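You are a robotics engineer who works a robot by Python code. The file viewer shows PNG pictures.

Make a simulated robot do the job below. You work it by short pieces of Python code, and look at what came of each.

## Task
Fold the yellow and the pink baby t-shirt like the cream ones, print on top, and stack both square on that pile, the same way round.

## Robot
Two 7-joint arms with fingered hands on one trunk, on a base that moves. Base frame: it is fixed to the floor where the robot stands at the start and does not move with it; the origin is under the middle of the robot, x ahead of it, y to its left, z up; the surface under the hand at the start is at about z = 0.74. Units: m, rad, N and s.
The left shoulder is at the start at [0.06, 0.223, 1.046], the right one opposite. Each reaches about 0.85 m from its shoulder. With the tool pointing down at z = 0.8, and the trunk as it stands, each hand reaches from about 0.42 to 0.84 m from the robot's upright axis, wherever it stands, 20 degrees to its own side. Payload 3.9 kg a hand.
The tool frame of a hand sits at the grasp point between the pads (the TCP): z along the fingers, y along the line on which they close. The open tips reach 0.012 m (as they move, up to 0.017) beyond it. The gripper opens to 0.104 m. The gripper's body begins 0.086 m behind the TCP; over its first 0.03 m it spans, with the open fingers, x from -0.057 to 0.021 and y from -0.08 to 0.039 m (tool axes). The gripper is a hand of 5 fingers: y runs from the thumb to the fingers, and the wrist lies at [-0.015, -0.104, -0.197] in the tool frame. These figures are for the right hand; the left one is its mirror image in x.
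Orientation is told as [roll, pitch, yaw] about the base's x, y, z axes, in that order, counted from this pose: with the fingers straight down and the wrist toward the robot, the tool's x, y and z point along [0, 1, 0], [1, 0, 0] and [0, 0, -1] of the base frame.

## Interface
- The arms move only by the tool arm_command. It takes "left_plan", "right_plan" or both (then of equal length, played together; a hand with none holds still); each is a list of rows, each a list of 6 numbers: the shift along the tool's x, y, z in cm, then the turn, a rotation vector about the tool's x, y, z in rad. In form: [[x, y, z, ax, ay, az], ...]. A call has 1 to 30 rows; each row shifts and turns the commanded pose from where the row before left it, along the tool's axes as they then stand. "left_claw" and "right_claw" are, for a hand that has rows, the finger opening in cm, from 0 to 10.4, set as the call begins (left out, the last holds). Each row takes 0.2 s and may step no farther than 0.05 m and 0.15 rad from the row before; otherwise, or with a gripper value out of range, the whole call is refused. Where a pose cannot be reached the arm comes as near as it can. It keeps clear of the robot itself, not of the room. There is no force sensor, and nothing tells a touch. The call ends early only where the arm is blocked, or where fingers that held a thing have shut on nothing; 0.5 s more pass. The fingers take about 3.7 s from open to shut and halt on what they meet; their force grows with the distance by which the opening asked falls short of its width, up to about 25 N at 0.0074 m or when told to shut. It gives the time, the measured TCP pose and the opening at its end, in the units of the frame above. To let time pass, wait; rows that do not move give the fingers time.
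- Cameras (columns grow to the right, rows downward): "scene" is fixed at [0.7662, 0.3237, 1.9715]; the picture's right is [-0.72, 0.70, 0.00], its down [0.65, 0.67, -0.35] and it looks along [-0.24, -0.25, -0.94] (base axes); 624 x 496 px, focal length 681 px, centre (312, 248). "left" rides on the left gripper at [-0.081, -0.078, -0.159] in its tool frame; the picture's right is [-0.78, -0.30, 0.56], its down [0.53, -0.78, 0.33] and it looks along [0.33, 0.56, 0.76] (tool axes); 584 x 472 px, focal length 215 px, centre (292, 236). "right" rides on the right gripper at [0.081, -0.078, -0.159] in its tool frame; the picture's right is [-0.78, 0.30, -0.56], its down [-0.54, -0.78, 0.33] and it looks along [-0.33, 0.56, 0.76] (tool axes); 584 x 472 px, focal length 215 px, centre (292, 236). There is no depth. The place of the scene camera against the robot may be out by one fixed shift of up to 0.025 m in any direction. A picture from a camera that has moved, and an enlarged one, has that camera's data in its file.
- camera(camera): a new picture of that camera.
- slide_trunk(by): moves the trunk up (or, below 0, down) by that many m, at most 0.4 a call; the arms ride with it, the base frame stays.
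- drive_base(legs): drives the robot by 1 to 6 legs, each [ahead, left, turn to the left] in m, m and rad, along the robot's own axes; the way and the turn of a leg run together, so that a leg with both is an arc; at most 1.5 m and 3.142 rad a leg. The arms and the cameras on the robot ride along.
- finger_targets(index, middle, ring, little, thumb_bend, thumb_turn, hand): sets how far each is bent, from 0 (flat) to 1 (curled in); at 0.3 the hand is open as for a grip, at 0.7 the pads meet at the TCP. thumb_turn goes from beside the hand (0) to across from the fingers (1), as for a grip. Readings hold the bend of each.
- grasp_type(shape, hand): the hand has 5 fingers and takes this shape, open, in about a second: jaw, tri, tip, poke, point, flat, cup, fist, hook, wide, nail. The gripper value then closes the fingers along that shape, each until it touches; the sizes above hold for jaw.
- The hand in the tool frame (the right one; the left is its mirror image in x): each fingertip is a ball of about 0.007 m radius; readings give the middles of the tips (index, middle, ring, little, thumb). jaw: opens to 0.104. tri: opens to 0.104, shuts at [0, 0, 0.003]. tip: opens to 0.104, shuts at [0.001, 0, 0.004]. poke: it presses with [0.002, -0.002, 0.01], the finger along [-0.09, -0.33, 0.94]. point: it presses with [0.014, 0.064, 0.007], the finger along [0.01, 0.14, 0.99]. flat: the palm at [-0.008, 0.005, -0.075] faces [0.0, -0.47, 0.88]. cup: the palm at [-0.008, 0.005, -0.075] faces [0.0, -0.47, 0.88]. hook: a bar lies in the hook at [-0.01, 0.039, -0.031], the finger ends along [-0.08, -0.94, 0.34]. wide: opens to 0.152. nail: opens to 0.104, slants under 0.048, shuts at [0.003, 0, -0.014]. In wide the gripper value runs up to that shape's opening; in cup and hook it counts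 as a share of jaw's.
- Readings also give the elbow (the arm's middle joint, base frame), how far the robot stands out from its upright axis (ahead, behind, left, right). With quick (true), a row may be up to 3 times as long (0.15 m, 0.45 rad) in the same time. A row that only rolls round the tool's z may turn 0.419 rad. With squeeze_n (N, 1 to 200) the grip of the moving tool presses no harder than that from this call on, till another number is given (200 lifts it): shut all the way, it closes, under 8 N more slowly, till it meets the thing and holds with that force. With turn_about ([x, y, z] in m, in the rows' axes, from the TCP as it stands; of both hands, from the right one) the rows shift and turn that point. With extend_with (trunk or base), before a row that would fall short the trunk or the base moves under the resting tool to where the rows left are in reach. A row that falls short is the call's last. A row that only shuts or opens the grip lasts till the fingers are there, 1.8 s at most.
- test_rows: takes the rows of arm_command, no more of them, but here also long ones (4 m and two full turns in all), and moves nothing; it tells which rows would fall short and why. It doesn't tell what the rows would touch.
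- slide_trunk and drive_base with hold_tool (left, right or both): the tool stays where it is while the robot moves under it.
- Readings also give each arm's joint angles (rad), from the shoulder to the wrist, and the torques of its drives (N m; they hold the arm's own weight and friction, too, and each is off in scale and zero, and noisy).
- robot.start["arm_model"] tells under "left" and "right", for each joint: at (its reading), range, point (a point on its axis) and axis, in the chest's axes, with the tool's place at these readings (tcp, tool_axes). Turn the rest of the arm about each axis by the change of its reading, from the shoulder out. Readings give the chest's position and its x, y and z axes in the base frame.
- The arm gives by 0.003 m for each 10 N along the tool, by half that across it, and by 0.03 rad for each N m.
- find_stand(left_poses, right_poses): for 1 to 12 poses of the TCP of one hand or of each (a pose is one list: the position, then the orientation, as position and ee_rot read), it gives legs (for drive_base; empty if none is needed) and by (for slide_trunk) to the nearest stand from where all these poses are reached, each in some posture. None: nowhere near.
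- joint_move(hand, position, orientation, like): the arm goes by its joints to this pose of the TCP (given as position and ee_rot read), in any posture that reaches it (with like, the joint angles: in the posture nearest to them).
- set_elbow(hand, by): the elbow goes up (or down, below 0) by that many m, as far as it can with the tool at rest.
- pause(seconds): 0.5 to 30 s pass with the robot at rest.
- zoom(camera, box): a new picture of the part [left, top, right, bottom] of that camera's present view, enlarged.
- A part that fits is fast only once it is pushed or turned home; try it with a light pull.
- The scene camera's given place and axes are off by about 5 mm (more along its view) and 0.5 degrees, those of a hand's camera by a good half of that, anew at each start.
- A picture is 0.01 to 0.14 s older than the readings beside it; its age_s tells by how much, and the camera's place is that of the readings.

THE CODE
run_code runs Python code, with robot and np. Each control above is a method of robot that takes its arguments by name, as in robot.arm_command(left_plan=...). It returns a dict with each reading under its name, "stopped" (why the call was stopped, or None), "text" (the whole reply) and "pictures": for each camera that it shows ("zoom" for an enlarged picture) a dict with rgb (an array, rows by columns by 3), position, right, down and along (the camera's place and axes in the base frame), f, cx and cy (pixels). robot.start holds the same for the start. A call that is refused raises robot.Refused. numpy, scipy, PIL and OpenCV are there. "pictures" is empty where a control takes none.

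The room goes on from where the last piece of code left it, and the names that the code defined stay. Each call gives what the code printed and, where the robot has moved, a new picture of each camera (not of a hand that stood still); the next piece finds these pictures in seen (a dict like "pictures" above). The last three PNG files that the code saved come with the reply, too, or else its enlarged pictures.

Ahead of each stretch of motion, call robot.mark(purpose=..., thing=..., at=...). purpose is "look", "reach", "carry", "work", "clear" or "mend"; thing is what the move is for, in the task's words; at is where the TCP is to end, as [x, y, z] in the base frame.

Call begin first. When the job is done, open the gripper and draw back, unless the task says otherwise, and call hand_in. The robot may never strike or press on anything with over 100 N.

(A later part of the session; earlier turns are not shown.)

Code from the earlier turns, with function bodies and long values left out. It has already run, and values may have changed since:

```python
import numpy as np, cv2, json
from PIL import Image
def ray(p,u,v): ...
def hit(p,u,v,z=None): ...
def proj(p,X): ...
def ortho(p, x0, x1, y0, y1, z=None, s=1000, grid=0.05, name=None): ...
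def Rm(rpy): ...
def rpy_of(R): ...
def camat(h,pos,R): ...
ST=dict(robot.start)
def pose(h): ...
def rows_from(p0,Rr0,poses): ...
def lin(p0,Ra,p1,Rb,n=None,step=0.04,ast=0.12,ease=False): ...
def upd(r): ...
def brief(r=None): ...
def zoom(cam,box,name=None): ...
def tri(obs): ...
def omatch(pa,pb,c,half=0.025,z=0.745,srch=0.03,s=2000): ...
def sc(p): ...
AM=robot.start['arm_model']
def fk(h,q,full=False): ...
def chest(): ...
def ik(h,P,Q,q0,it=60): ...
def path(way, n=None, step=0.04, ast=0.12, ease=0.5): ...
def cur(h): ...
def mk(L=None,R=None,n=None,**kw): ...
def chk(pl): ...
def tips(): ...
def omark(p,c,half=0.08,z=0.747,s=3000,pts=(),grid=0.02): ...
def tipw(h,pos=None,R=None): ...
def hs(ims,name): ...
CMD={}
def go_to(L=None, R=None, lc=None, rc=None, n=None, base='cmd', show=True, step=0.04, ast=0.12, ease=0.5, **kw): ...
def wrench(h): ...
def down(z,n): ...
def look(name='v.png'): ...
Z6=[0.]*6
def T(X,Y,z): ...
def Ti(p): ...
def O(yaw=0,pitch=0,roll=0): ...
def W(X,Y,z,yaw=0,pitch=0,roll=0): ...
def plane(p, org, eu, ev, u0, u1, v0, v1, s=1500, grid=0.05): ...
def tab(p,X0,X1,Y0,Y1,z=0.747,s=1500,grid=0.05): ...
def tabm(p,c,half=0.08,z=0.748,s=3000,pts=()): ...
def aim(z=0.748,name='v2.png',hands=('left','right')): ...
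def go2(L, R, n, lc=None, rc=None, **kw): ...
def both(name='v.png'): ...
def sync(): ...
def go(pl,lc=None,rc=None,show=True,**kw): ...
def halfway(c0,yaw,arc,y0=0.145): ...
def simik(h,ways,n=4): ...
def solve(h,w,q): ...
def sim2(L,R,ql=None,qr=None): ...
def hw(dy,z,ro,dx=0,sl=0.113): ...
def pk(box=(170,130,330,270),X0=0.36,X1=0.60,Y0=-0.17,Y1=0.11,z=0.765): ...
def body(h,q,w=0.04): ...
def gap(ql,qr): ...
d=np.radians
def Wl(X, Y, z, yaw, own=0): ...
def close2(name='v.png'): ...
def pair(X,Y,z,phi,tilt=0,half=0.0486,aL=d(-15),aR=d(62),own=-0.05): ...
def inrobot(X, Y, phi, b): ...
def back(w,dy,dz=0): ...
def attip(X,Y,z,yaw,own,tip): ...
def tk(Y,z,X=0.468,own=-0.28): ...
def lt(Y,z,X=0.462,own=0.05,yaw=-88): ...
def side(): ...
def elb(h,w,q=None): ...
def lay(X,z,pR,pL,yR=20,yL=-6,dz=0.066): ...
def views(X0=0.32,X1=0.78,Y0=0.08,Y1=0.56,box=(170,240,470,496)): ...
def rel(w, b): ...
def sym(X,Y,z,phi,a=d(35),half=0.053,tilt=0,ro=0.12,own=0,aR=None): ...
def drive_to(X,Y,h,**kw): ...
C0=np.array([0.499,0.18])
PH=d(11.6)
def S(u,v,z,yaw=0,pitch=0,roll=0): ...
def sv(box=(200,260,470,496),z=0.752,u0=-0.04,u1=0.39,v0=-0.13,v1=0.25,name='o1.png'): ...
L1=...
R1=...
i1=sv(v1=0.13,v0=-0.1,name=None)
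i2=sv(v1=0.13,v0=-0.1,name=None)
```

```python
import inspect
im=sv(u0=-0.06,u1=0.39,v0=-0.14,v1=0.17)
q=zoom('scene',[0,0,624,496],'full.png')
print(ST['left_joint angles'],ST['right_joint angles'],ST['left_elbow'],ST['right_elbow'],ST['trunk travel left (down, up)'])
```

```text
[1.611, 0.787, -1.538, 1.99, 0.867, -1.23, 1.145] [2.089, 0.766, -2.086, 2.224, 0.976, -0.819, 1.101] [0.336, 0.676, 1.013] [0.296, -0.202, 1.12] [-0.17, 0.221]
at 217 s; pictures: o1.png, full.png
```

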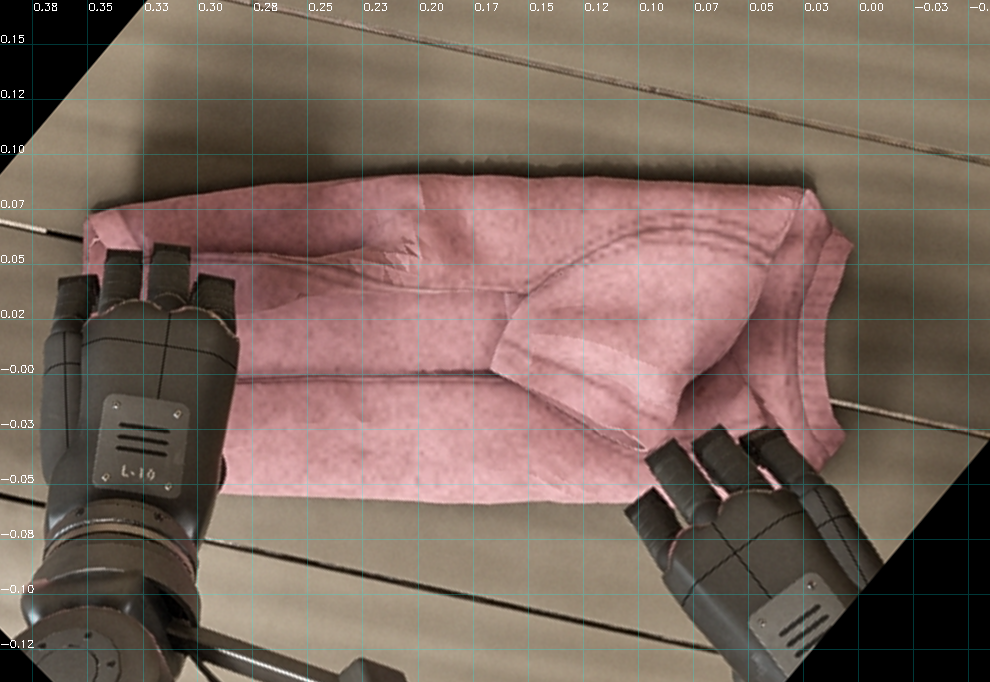

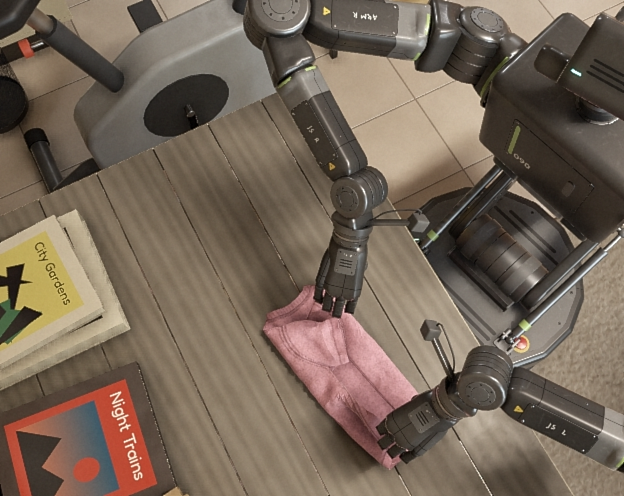

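```python
def HL(du,z,roll=0,v=0.069,yaw=d(-90)): return S(0.047+du,v,z,yaw,0,roll)
def HR(du,z,roll=0,v=-0.040,yaw=d(90)): return S(0.047+du,v,z,yaw,0,roll)
print(Rm(HL(0,0.8,0.35)[1])[:,2], T(-np.sin(PH),np.cos(PH),0))
way=[(0,0.79,0),(0,0.752,0),(0.03,0.85,0.0),(0.09,0.878,-0.1),(0.14,0.85,-0.25),(0.165,0.825,-0.3),(0.21,0.784,-0.35),(0.28,0.783,0)]
qr=list(ST['right_joint angles']);
for j3 in (-2.0,-1.3):
    qr[2]=j3
    print(j3);sim2([HL(*w) for w in way],[HR(*w) for w in way],None,np.array(qr))
for h in ('left','right'): print([ (np.round(j['range'],2)).tolist() for j in robot.start['arm_model'][h]['joints']] if 'joints' in robot.start['arm_model'][h] else robot.start['arm_model'][h].keys())
```

```text
[ 0.02382652  0.342069   -0.93937271] [0.06948577 0.99758294 0.        ]
-2.0
[0.557 0.24  0.79 ] e 0.000 0.000 mg 0.35 0.57 gap 0.028 [ 1.6  -0.05 -1.45  0.8   1.86 -1.09 -0.88] [ 1.94  0.83 -2.    1.79  2.13 -0.79 -0.88]
[0.557 0.24  0.752] e 0.000 0.000 mg 0.33 0.55 gap 0.028 [ 1.54 -0.07 -1.47  0.75  1.85 -1.05 -0.94] [ 1.86  0.81 -2.02  1.76  2.11 -0.72 -0.92]
[0.551 0.269 0.85 ] e 0.000 0.000 mg 0.45 0.61 gap 0.028 [ 1.69  0.05 -1.42  0.93  1.89 -1.17 -0.81] [ 2.05  0.77 -1.95  1.8   2.18 -0.85 -0.77]
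[0.539 0.328 0.878] e 0.000 0.000 mg 0.66 0.61 gap 0.028 [ 1.67  0.26 -1.35  1.09  1.96 -1.18 -0.86] [ 2.14  0.54 -1.96  1.73  2.16 -0.88 -0.58]
[0.529 0.377 0.85 ] e 0.000 0.000 mg 0.82 0.55 gap 0.028 [ 1.54  0.42 -1.27  1.17  2.05 -1.14 -1.03] [ 2.14  0.29 -2.02  1.61  2.11 -0.89 -0.45]
[0.524 0.402 0.825] e 0.000 0.000 mg 0.78 0.52 gap 0.028 [ 1.46  0.47 -1.23  1.16  2.08 -1.14 -1.13] [ 2.1   0.18 -2.04  1.54  2.09 -0.89 -0.41]
[0.515 0.446 0.784] e 0.000 0.000 mg 0.72 0.40 gap 0.028 [ 1.36  0.53 -1.19  1.1   2.15 -1.17 -1.31] [ 2.02  0.   -2.08  1.38  2.07 -0.88 -0.37]
[0.501 0.514 0.783] e 0.000 0.000 mg 0.74 0.45 gap 0.028 [ 1.52  0.59 -1.35  1.15  1.95 -1.27 -1.16] [ 1.88  0.05 -1.97  1.38  2.06 -0.62 -0.45]
-1.3
[0.557 0.24  0.79 ] e 0.000 0.000 mg 0.35 0.72 gap 0.028 [ 1.6  -0.05 -1.45  0.8   1.86 -1.09 -0.88] [ 1.71  0.87 -1.68  1.79  1.94 -0.94 -0.78]
[0.557 0.24  0.752] e 0.000 0.000 mg 0.33 0.75 gap 0.028 [ 1.54 -0.07 -1.47  0.75  1.85 -1.05 -0.94] [ 1.64  0.86 -1.71  1.76  1.91 -0.88 -0.83]
[0.551 0.269 0.85 ] e 0.000 0.000 mg 0.45 0.71 gap 0.028 [ 1.69  0.05 -1.42  0.93  1.89 -1.17 -0.81] [ 1.82  0.8  -1.64  1.8   1.98 -1.01 -0.66]
[0.539 0.328 0.878] e 0.000 0.000 mg 0.66 0.78 gap 0.028 [ 1.67  0.26 -1.35  1.09  1.96 -1.18 -0.86] [ 1.92  0.59 -1.66  1.73  1.93 -1.06 -0.46]
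[0.529 0.377 0.85 ] e 0.000 0.000 mg 0.82 0.76 gap 0.028 [ 1.54  0.42 -1.27  1.17  2.05 -1.14 -1.03] [ 1.93  0.35 -1.74  1.61  1.86 -1.09 -0.34]
[0.524 0.402 0.825] e 0.000 0.000 mg 0.78 0.65 gap 0.028 [ 1.46  0.47 -1.23  1.16  2.08 -1.14 -1.13] [ 1.91  0.25 -1.78  1.54  1.83 -1.09 -0.31]
[0.515 0.446 0.784] e 0.000 0.000 mg 0.72 0.47 gap 0.028 [ 1.36  0.53 -1.19  1.1   2.15 -1.17 -1.31] [ 1.84  0.07 -1.82  1.38  1.79 -1.07 -0.29]
[0.501 0.514 0.783] e 0.000 0.000 mg 0.74 0.50 gap 0.028 [ 1.52  0.59 -1.35  1.15  1.95 -1.27 -1.16] [ 1.71  0.09 -1.72  1.38  1.76 -0.8  -0.35]
dict_keys(['at', 'range', 'point', 'axis', 'slides', 'tcp', 'tool_axes'])
dict_keys(['at', 'range', 'point', 'axis', 'slides', 'tcp', 'tool_axes'])
at 217 s; pictures: none, as the robot has not moved
```

```python
def lerp(a,b,t): return (a[0]+(b[0]-a[0])*t,np.array(a[1])+(np.array(b[1])-np.array(a[1]))*t)
L1=HL(0,0.79);R1=HR(0,0.79)
ts=np.linspace(0,1,9)
Lm=S(0.17,0.06,0.83,d(-50))
Ls=[lerp(CMD['left'],Lm,t) for t in np.linspace(0,1,5)]+[lerp(Lm,L1,t) for t in np.linspace(0,1,5)[1:]]
sim2(Ls,[lerp(CMD['right'],R1,t) for t in ts])
print(go2([Lm,L1],[lerp(CMD['right'],R1,0.6),R1],16,test=True))
print(AM['right']['range'])
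```

```text
[0.451 0.487 0.805] e 0.000 0.000 mg 0.53 0.30 gap 0.118 [ 1.61  0.78 -1.54  1.98  0.87 -1.22  1.14] [ 2.09  0.76 -2.09  2.22  0.99 -0.81  1.09]
[0.469 0.455 0.811] e 0.000 0.000 mg 0.61 0.33 gap 0.111 [ 1.63  0.71 -1.54  1.9   0.95 -1.13  0.96] [ 2.11  0.79 -2.13  2.18  1.07 -0.7   0.9 ]
[0.487 0.423 0.818] e 0.000 0.000 mg 0.71 0.38 gap 0.107 [ 1.65  0.63 -1.54  1.8   1.06 -1.05  0.75] [ 2.14  0.79 -2.18  2.14  1.2  -0.6   0.67]
[0.506 0.391 0.824] e 0.000 0.000 mg 0.83 0.35 gap 0.090 [ 1.67  0.54 -1.53  1.68  1.2  -0.98  0.51] [ 2.16  0.8  -2.22  2.09  1.39 -0.52  0.4 ]
[0.524 0.359 0.83 ] e 0.000 0.000 mg 0.84 0.35 gap 0.063 [ 1.68  0.43 -1.52  1.53  1.36 -0.94  0.24] [ 2.15  0.8  -2.22  2.04  1.6  -0.5   0.08]
[0.532 0.329 0.82 ] e 0.000 0.000 mg 0.74 0.39 gap 0.043 [ 1.65  0.34 -1.5   1.41  1.49 -0.93 -0.02] [ 2.1   0.82 -2.18  1.98  1.8  -0.54 -0.23]
[0.54  0.299 0.81 ] e 0.000 0.000 mg 0.64 0.46 gap 0.032 [ 1.62  0.23 -1.48  1.25  1.61 -0.95 -0.3 ] [ 2.04  0.83 -2.11  1.92  1.95 -0.61 -0.49]
[0.549 0.27  0.8  ] e 0.000 0.000 mg 0.51 0.52 gap 0.024 [ 1.59  0.11 -1.44  1.06  1.72 -1.02 -0.58] [ 1.98  0.84 -2.04  1.86  2.05 -0.7  -0.7 ]
[0.557 0.24  0.79 ] e 0.000 0.000 mg 0.34 0.57 gap 0.028 [ 1.58 -0.06 -1.4   0.8   1.81 -1.11 -0.87] [ 1.94  0.83 -1.99  1.79  2.13 -0.79 -0.88]
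left_plan 16 max step 2.11 0.111
right_plan 16 max step 0.42 0.076
every row is in reach
left fingertips at the last pose, as now bent (base frame): [[0.593, 0.063, 0.786], [0.61, 0.062, 0.786], [0.627, 0.059, 0.79], [0.641, 0.056, 0.802], [0.602, 0.105, 0.787]]
right fingertips at the last pose, as now bent (base frame): [[0.489, 0.111, 0.786], [0.506, 0.11, 0.786], [0.522, 0.109, 0.79], [0.537, 0.111, 0.802], [0.491, 0.065, 0.787]]
None
[[-1.15192, 2.96706], [-0.40143, 2.56563], [-2.56563, 2.56563], [0.03491, 2.51327], [-2.86234, 2.86234], [-2.00713, 2.00713], [-3.00197, 3.00197]]
at 217 s; pictures: scene
```

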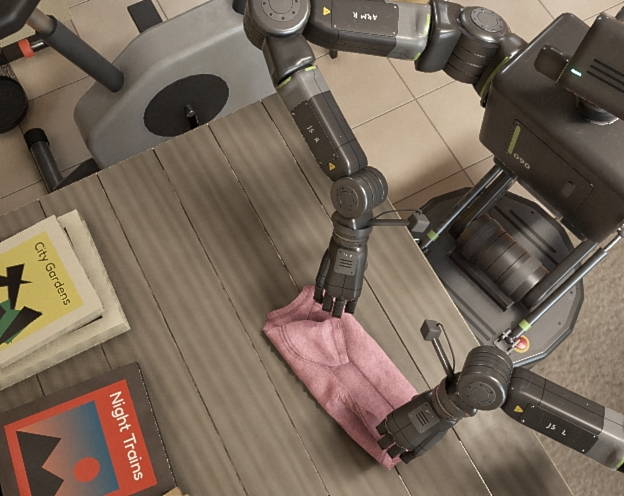

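```python
robot.mark(purpose="reach",thing="pink t-shirt shoulders",at=[float(x) for x in HR(0,0.752)[0]])
r=upd(robot.set_elbow(hand='right',by=-0.07));print(ST['right_joint angles'],ST['right_elbow'])
L1=HL(0,0.785);R1=HR(0,0.785)
go2([Lm,L1],[lerp(CMD['right'],R1,0.6),R1],15,lc=3.6,rc=3.6)
print(ST['left_joint angles'],ST['right_joint angles'])
aim(0.75)
im=sv(u0=-0.06,u1=0.39,v0=-0.14,v1=0.17)
```

```text
[1.803, 0.84, -1.752, 2.225, 0.984, -1.012, 0.942] [0.292, -0.218, 1.054]
t 221.5 stop None
left [0.6006, 0.0839, 0.7845] [-0.002, 0.0, -1.644] w 0.0357 elb [0.405, 0.423, 0.995]
right [0.4938, 0.0894, 0.785] [-0.003, -0.002, 1.499] w 0.0365 elb [0.285, -0.224, 1.035]
[1.58, -0.038, -1.428, 0.829, 1.827, -1.098, -0.873] [1.709, 0.869, -1.695, 1.796, 1.934, -0.922, -0.778]
at 222 s; pictures: scene, right, left, v2.png, o1.png
```

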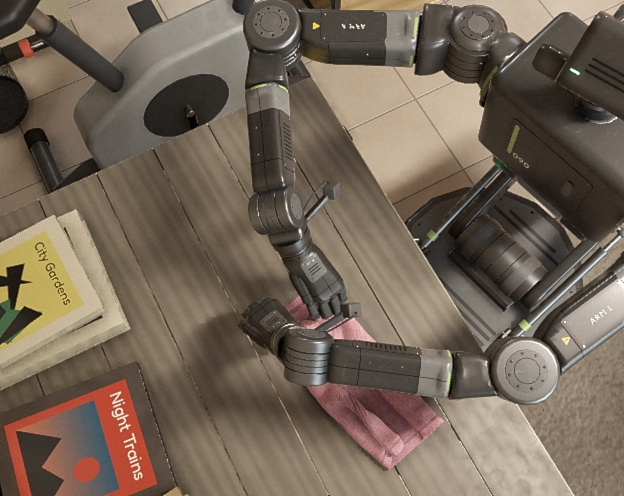

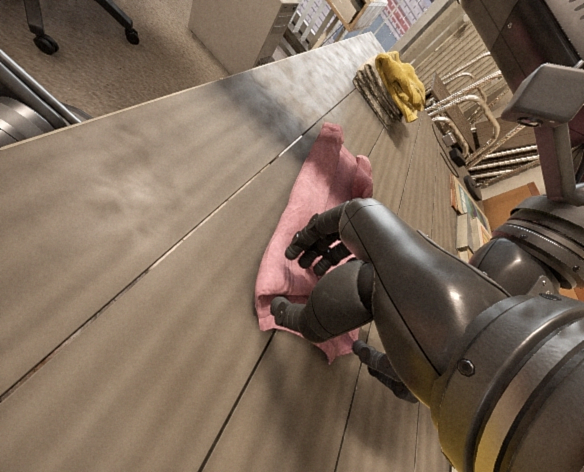

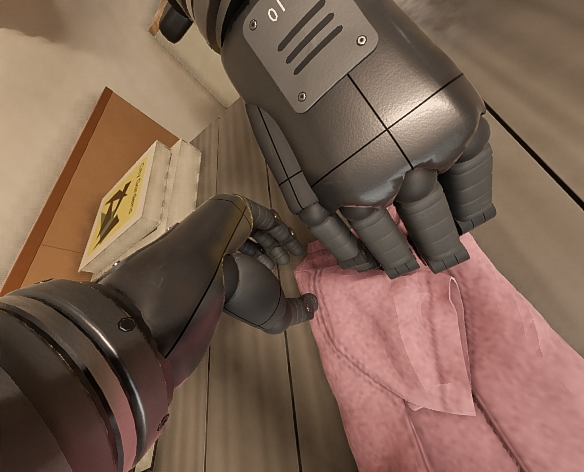

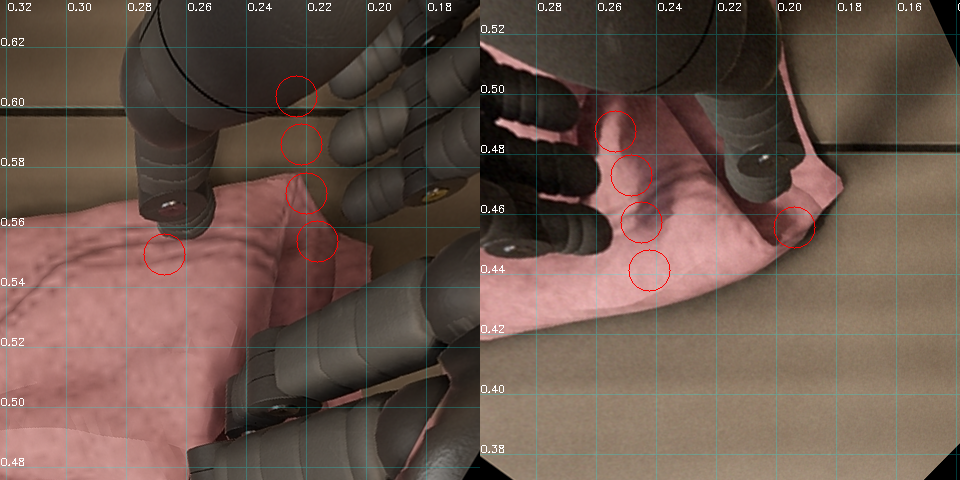

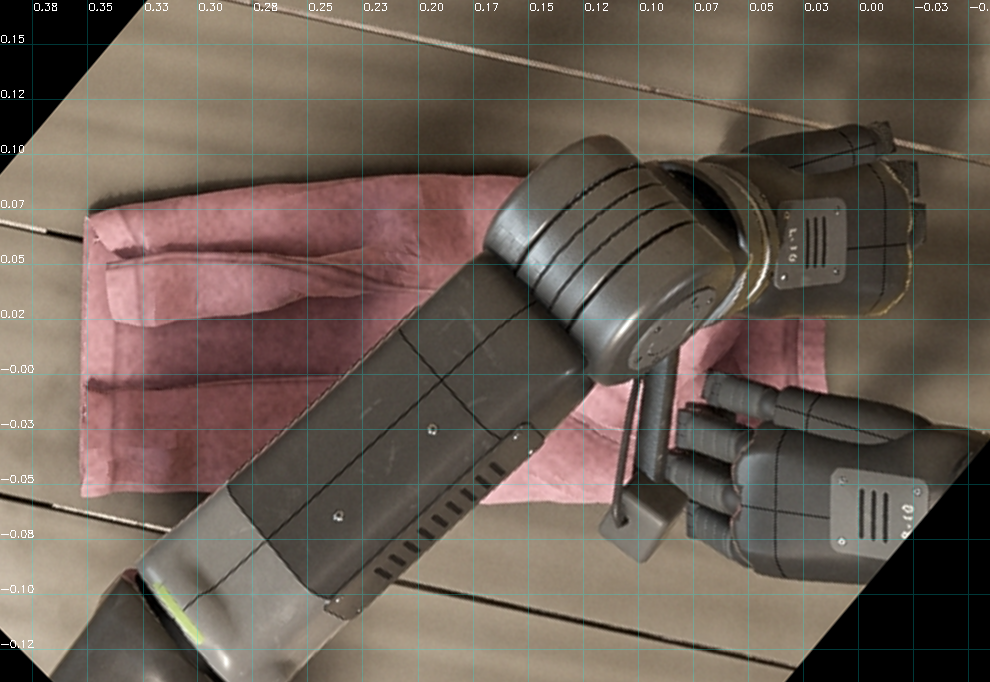

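```python
go2([HL(0,0.752)],[HR(0,0.752)],5)
r=go(dict(left_plan=[Z6],right_plan=[Z6]),0,0)
close2()
```

```text
t 223.0 stop None
left [0.6009, 0.0834, 0.7544] [0.0, 0.003, -1.642] w 0.0363 elb [0.401, 0.415, 0.978]
right [0.4936, 0.0898, 0.7544] [-0.002, -0.005, 1.497] w 0.0365 elb [0.286, -0.221, 1.019]
t 226.0 stop None
left [0.6011, 0.0833, 0.7548] [0.0, 0.0, -1.644] w 0.0 elb [0.401, 0.416, 0.978]
right [0.495, 0.0897, 0.7548] [-0.004, -0.004, 1.497] w 0.0 elb [0.287, -0.221, 1.02]
at 227 s; pictures: scene, right, left, v.png
```

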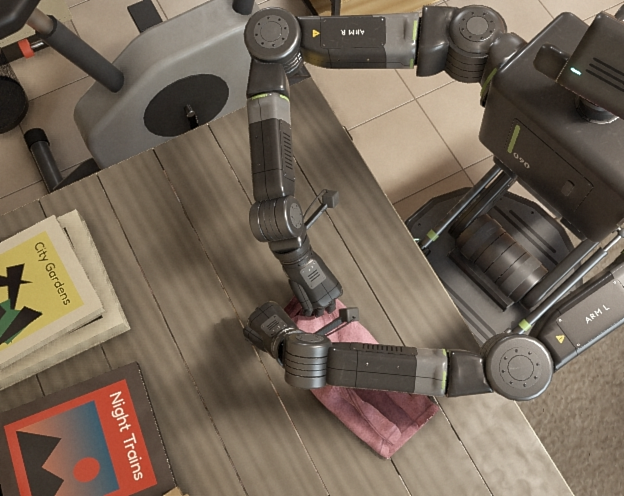

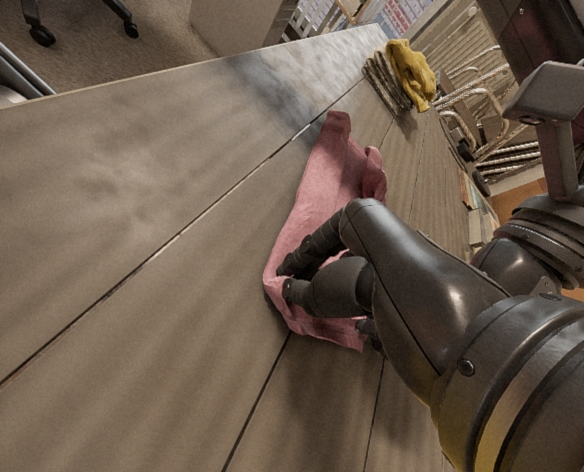

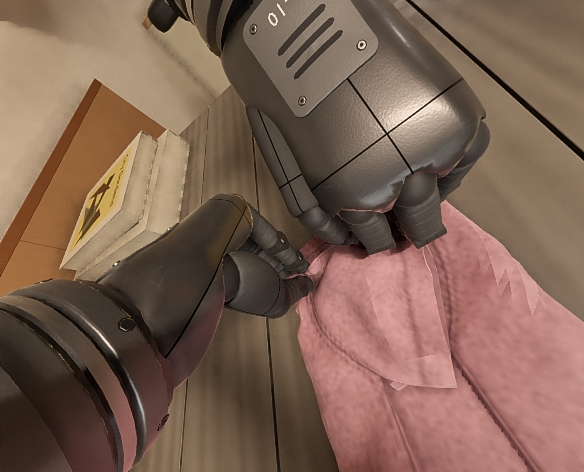

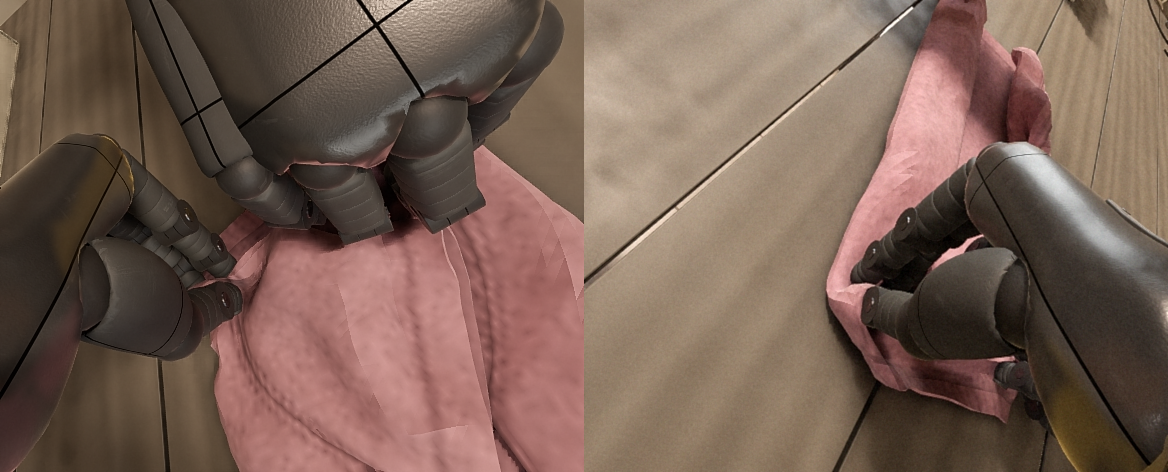

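```python
robot.mark(purpose="work",thing="pink t-shirt, fold in half",at=[float(x) for x in HR(0.21,0.784)[0]])
way=[(0.002,0.79,0),(0.015,0.84,0),(0.04,0.872,-0.03)]
go2([HL(*w) for w in way],[HR(*w) for w in way],11)
im=sv(u0=-0.06,u1=0.39,v0=-0.14,v1=0.17)
close2()
```

```text
t 229.9 stop None
left [0.6025, 0.1236, 0.872] [-0.002, -0.021, -1.644] w 0.0 elb [0.413, 0.471, 1.039]
right [0.496, 0.1291, 0.872] [0.0, 0.028, 1.499] w 0.0 elb [0.308, -0.2, 1.076]
at 230 s; pictures: scene, right, left, o1.png, v.png
```

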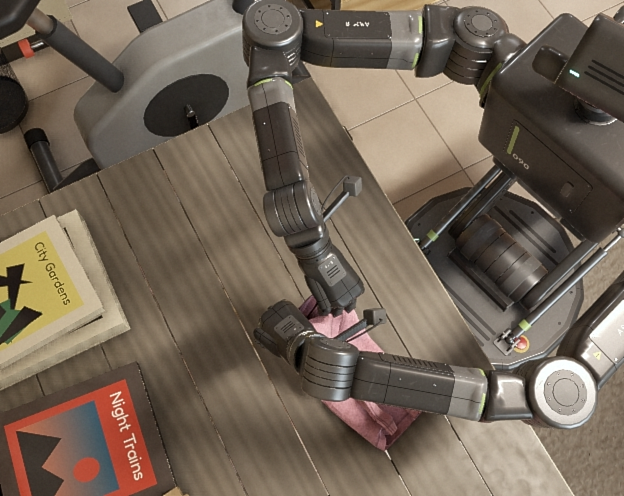

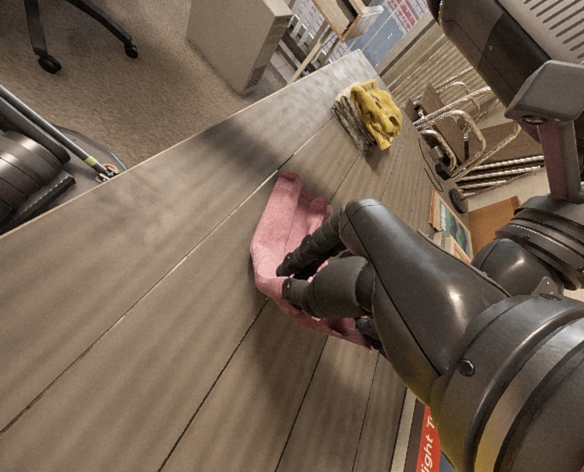

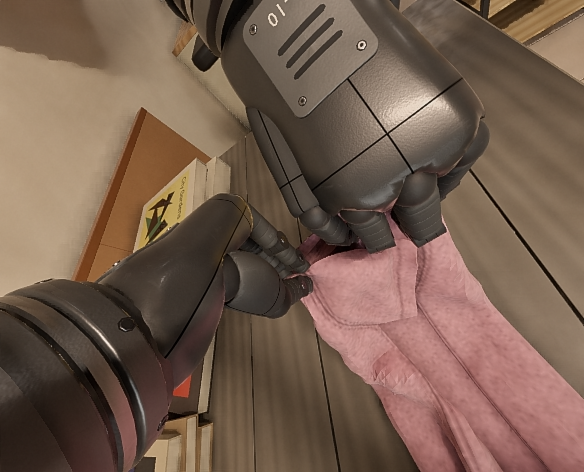

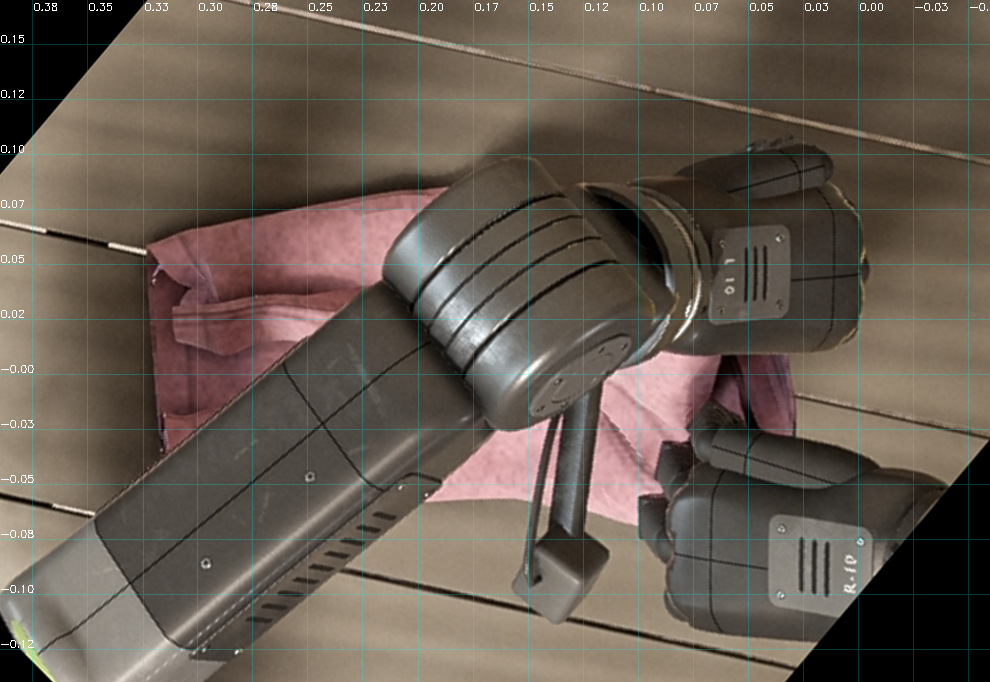

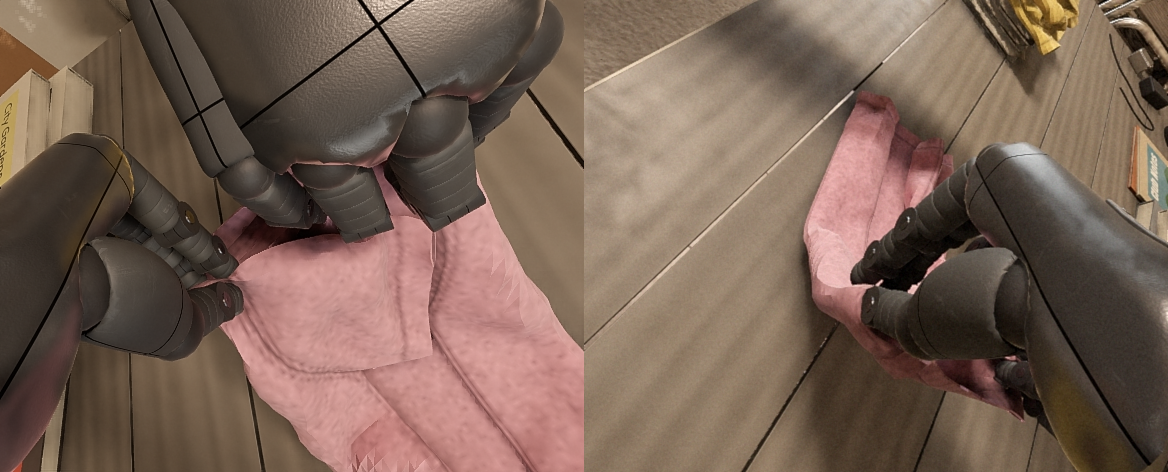

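```python
way=[(0.09,0.875,-0.12),(0.135,0.85,-0.24),(0.165,0.822,-0.3)]
go2([HL(*w,v=0.066) for w in way],[HR(*w,v=-0.043) for w in way],10)
im=sv(u0=0.04,u1=0.39,v0=-0.14,v1=0.17)
close2()
```

```text
t 232.4 stop None
left [0.6094, 0.248, 0.8217] [0.002, -0.295, -1.644] w 0.0 elb [0.377, 0.593, 0.964]
right [0.5021, 0.2544, 0.8225] [-0.002, 0.3, 1.499] w 0.0 elb [0.383, -0.052, 1.097]
at 232 s; pictures: scene, right, left, o1.png, v.png
```

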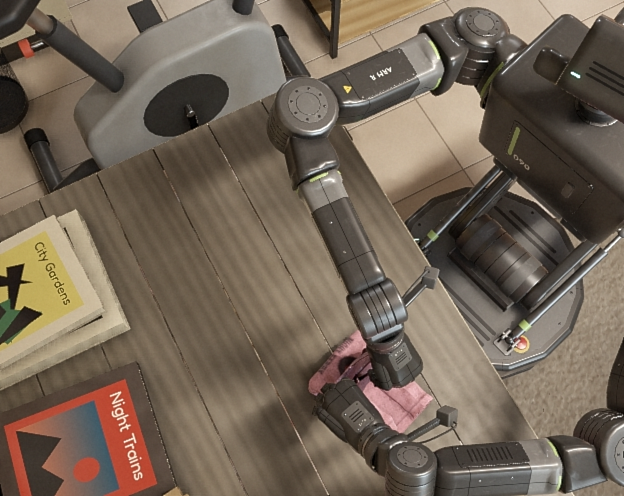

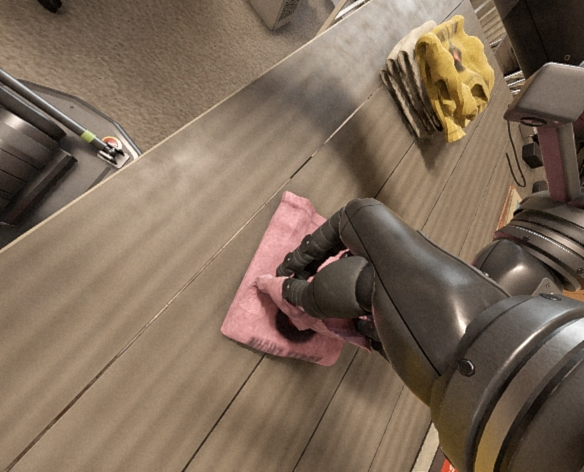

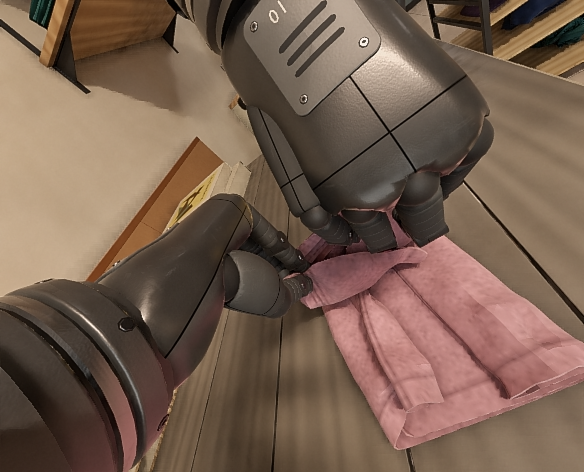

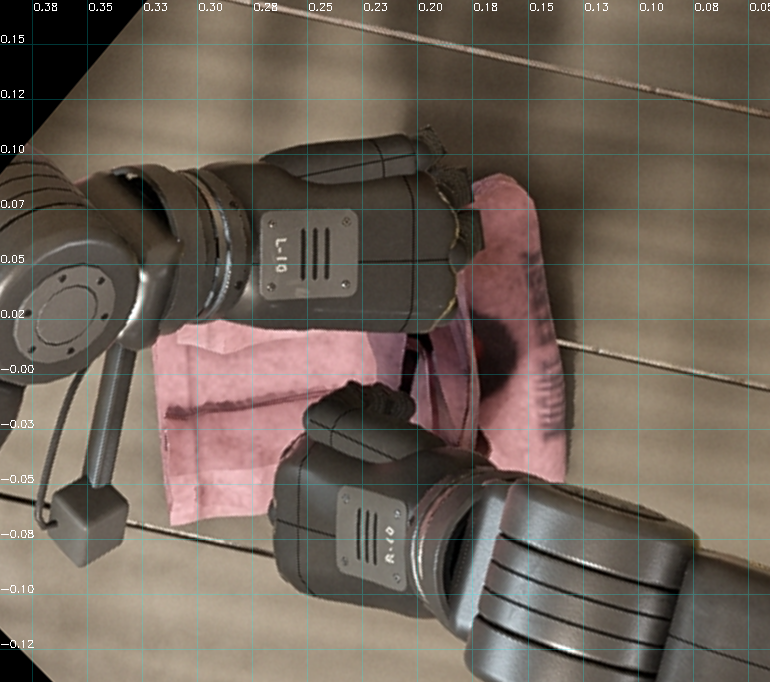

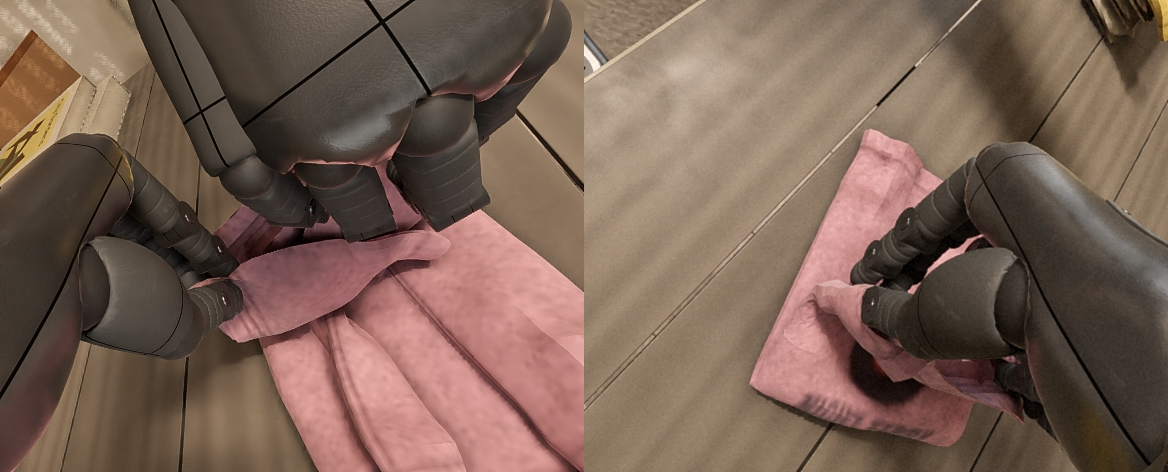

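```python
def hv(h,z=0.752,u0=0.08,u1=0.39,v0=-0.13,v1=0.15,box=None,s=2200):
    q=zoom(h,box or [140,120,584,472] if h=='left' else box or [140,120,440,420])
    eu=T(-np.sin(PH),np.cos(PH),0);ev=T(np.cos(PH),np.sin(PH),0)
    return plane(q,T(C0[0],C0[1],z),ev,eu,v0,v1,u0,u1,s=s,grid=0.025)
hs([hv('left',0.75),hv('right',0.75)],'v.png')
q=zoom('right',[360,0,520,160],'pile.png')
```

```text
at 232 s; pictures: v.png, pile.png
```

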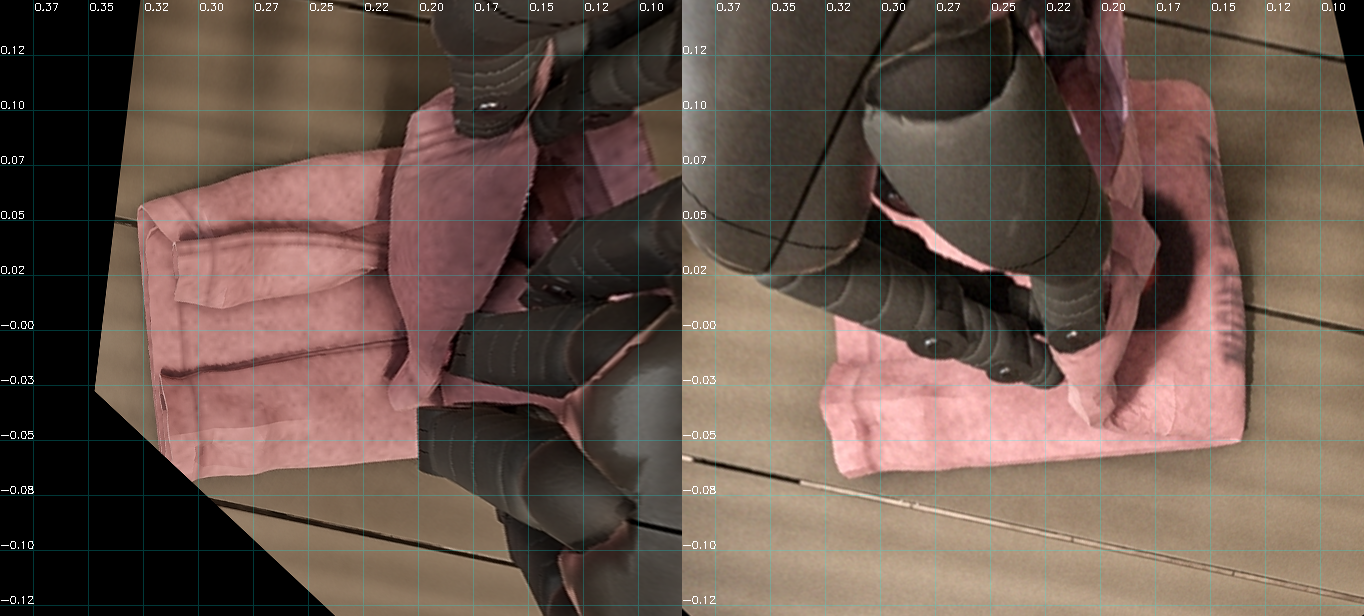

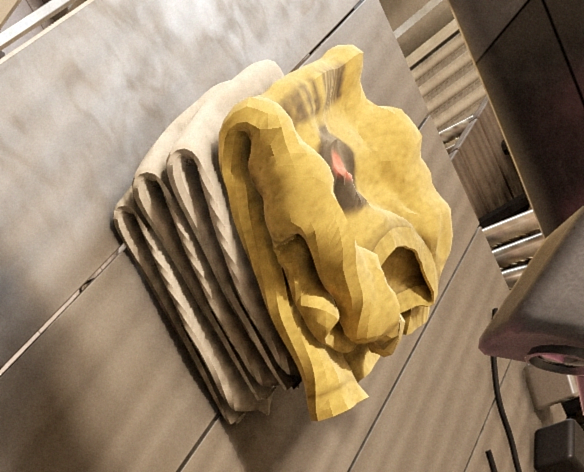

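```python
def HP(u,z,roll=0,a=d(-6.5),half=0.0545):
    # pair on the lower layer's centre line; u = centre
    v=-0.005+(0.32-u)*0.125
    # direction of axis: (cos a, sin a) in (u,v)
    out=[]
    for s,y in((1,d(-90)),(-1,d(90))):
        out.append(S(u-s*half*np.sin(a),v+s*half*np.cos(a),z,y-a,0,roll))
    return out
w=HP(0.262,0.784,-0.35);print([Ti(x[0]).round(3) for x in w],[x[1].round(2) for x in w],CMD)
print(Rm(w[1][1])[:,1], T(-np.sin(PH),np.cos(PH),0), T(np.cos(PH),np.sin(PH),0))
```

```text
[array([0.5  , 0.454, 0.784]), array([0.397, 0.42 , 0.784])] [array([-0.04, -0.35, -1.52]), array([0.04, 0.35, 1.62])] {'left': (array([0.60958449, 0.24622335, 0.822     ]), array([ 0.        , -0.3       , -1.64033813])), 'right': (array([0.50084795, 0.2537973 , 0.822     ]), array([-1.11022302e-16,  3.00000000e-01,  1.50125452e+00]))}
[-0.04807614  0.93894438 -0.34069361] [0.06948577 0.99758294 0.        ] [ 0.99758294 -0.06948577  0.        ]
at 232 s; pictures: none, as the robot has not moved
```

```python
print(ST['t'],Ti(pose('left')[0]).round(3),Ti(pose('right')[0]).round(3))
w1=HP(0.242,0.802,-0.33,a=d(-3.5));w2=HP(0.262,0.784,-0.35)
go2([w1[0],w2[0]],[w1[1],w2[1]],7)
im=sv(u0=0.08,u1=0.39,v0=-0.13,v1=0.15)
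hs([hv('left',0.755),hv('right',0.755)],'v3.png')
close2()
```

```text
232.4 [0.52  0.403 0.822] [0.415 0.38  0.822]
t 235.1 stop None
left [0.6044, 0.3051, 0.784] [-0.038, -0.346, -1.522] w 0.0 elb [0.346, 0.636, 0.941]
right [0.4966, 0.2977, 0.7841] [0.037, 0.346, 1.614] w 0.0 elb [0.394, 0.002, 1.068]
at 235 s; pictures: scene, right, left, o1.png, v3.png, v.png
```

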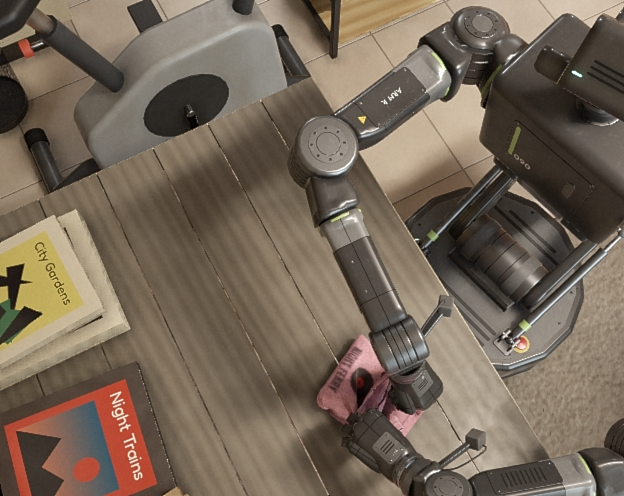

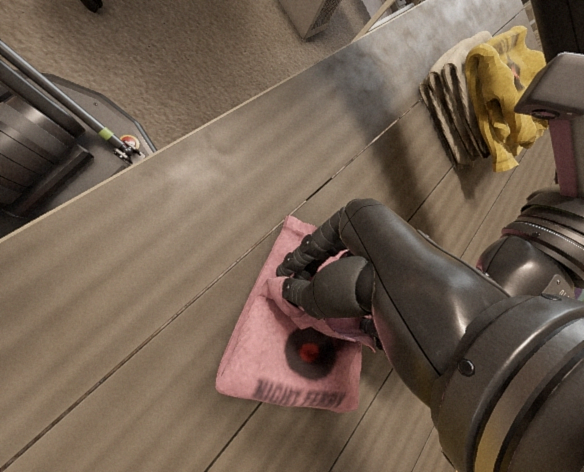

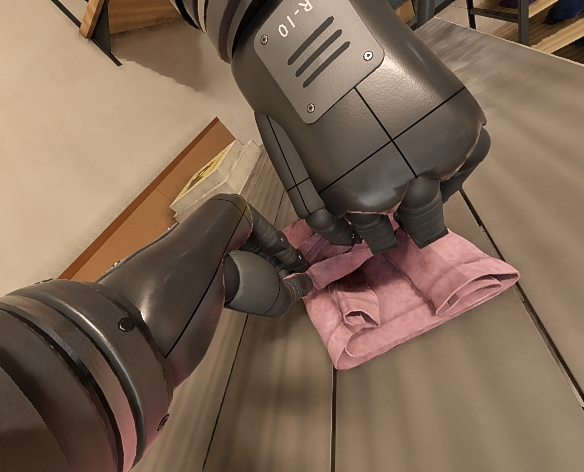

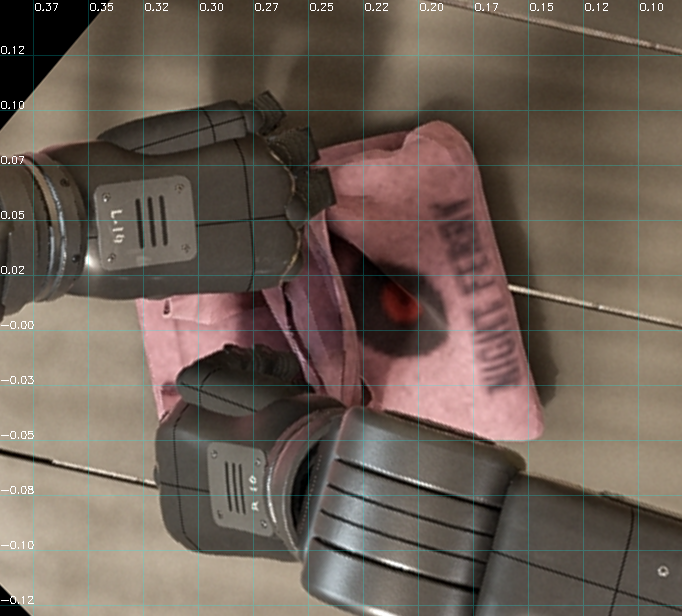

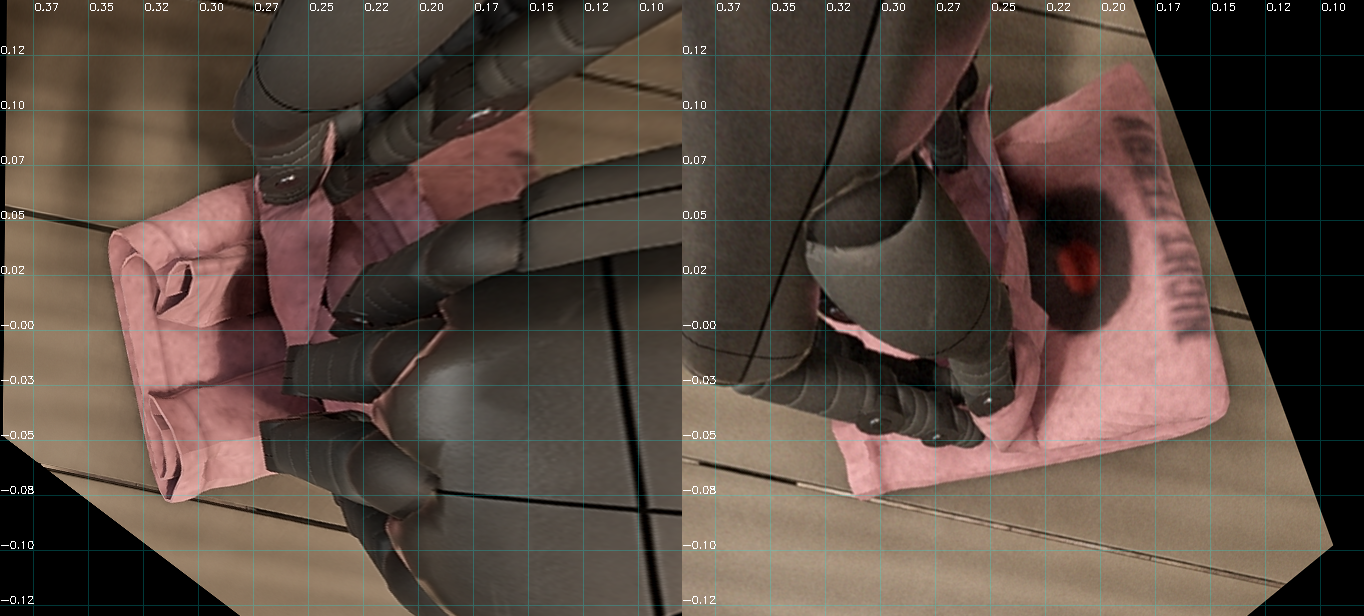

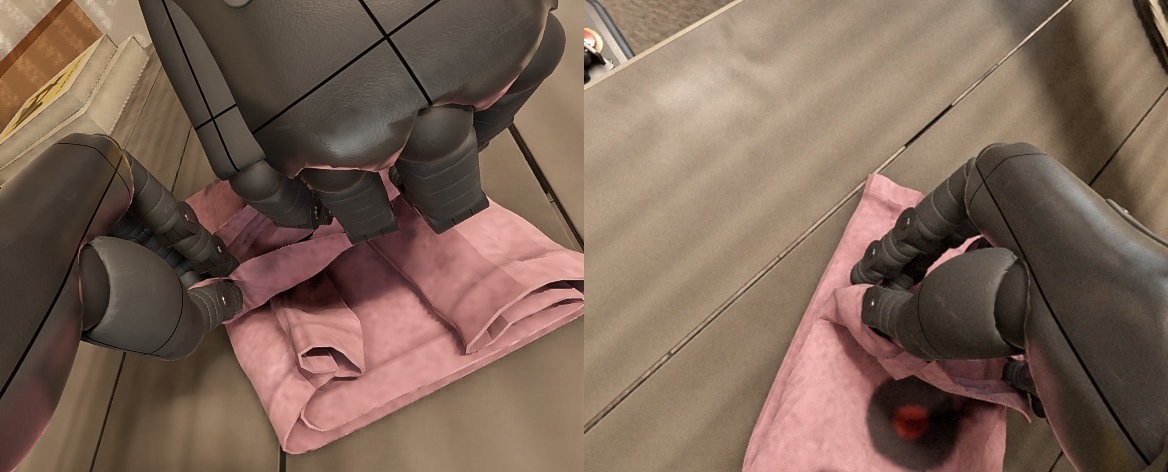

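```python
def HP(u,z,roll=0,a=d(-11),half=0.0545):
    v=0.002-(u-0.262)*0.24
    out=[]
    for s,y in((1,d(-90)),(-1,d(90))):
        out.append(S(u-s*half*np.sin(a),v+s*half*np.cos(a),z,y-a,0,roll))
    return out
w1=HP(0.271,0.784,-0.35,a=d(-7))
go2([w1[0]],[w1[1]],5,lc=2.4,rc=2.4)
close2()
im=sv(u0=0.08,u1=0.39,v0=-0.13,v1=0.15)
```

```text
t 237.4 stop None
left [0.6016, 0.3142, 0.7843] [-0.04, -0.344, -1.515] w 0.0258 elb [0.341, 0.643, 0.94]
right [0.4949, 0.3064, 0.784] [0.045, 0.349, 1.628] w 0.0243 elb [0.395, 0.012, 1.07]
at 237 s; pictures: scene, right, left, v.png, o1.png
```

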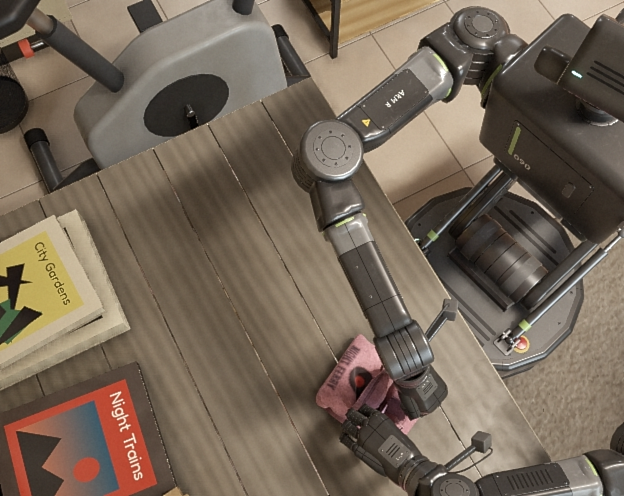

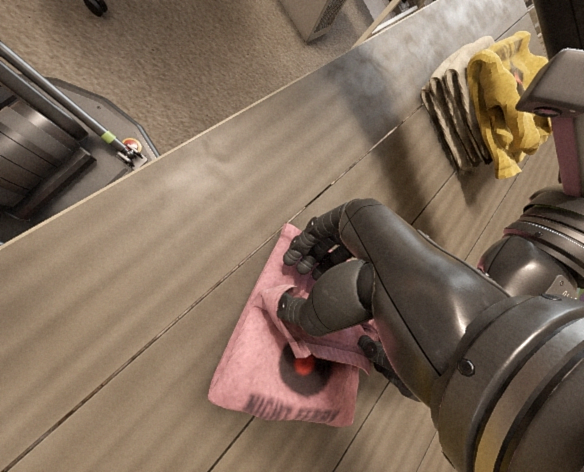

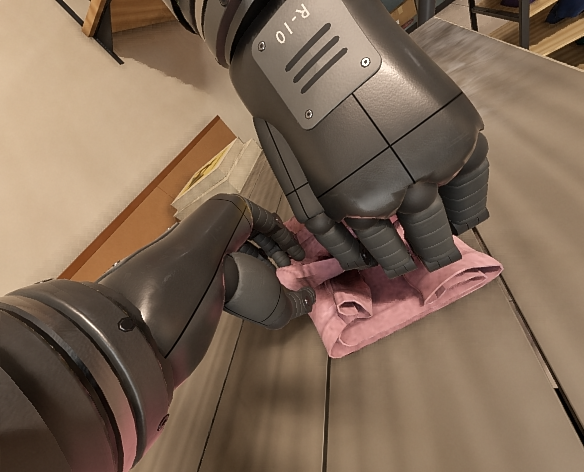

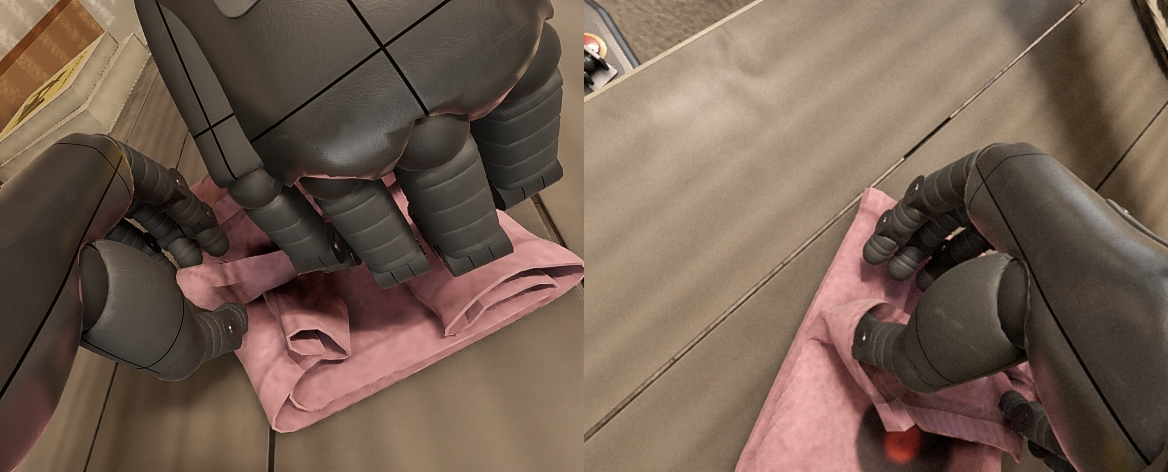

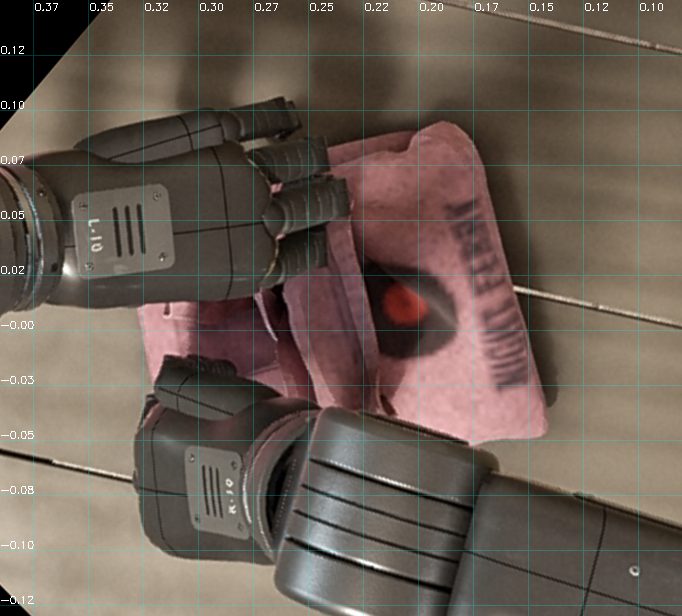

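```python
w1=HP(0.305,0.782,-0.18,a=d(-10))
go2([w1[0]],[w1[1]],7)
close2()
im=sv(u0=0.08,u1=0.39,v0=-0.13,v1=0.15)
```

```text
t 239.1 stop None
left [0.5949, 0.3518, 0.7818] [-0.03, -0.174, -1.464] w 0.0258 elb [0.334, 0.665, 0.966]
right [0.4893, 0.3383, 0.7823] [0.028, 0.18, 1.679] w 0.0243 elb [0.395, 0.005, 1.048]
at 241 s; pictures: scene, right, left, v.png, o1.png
```

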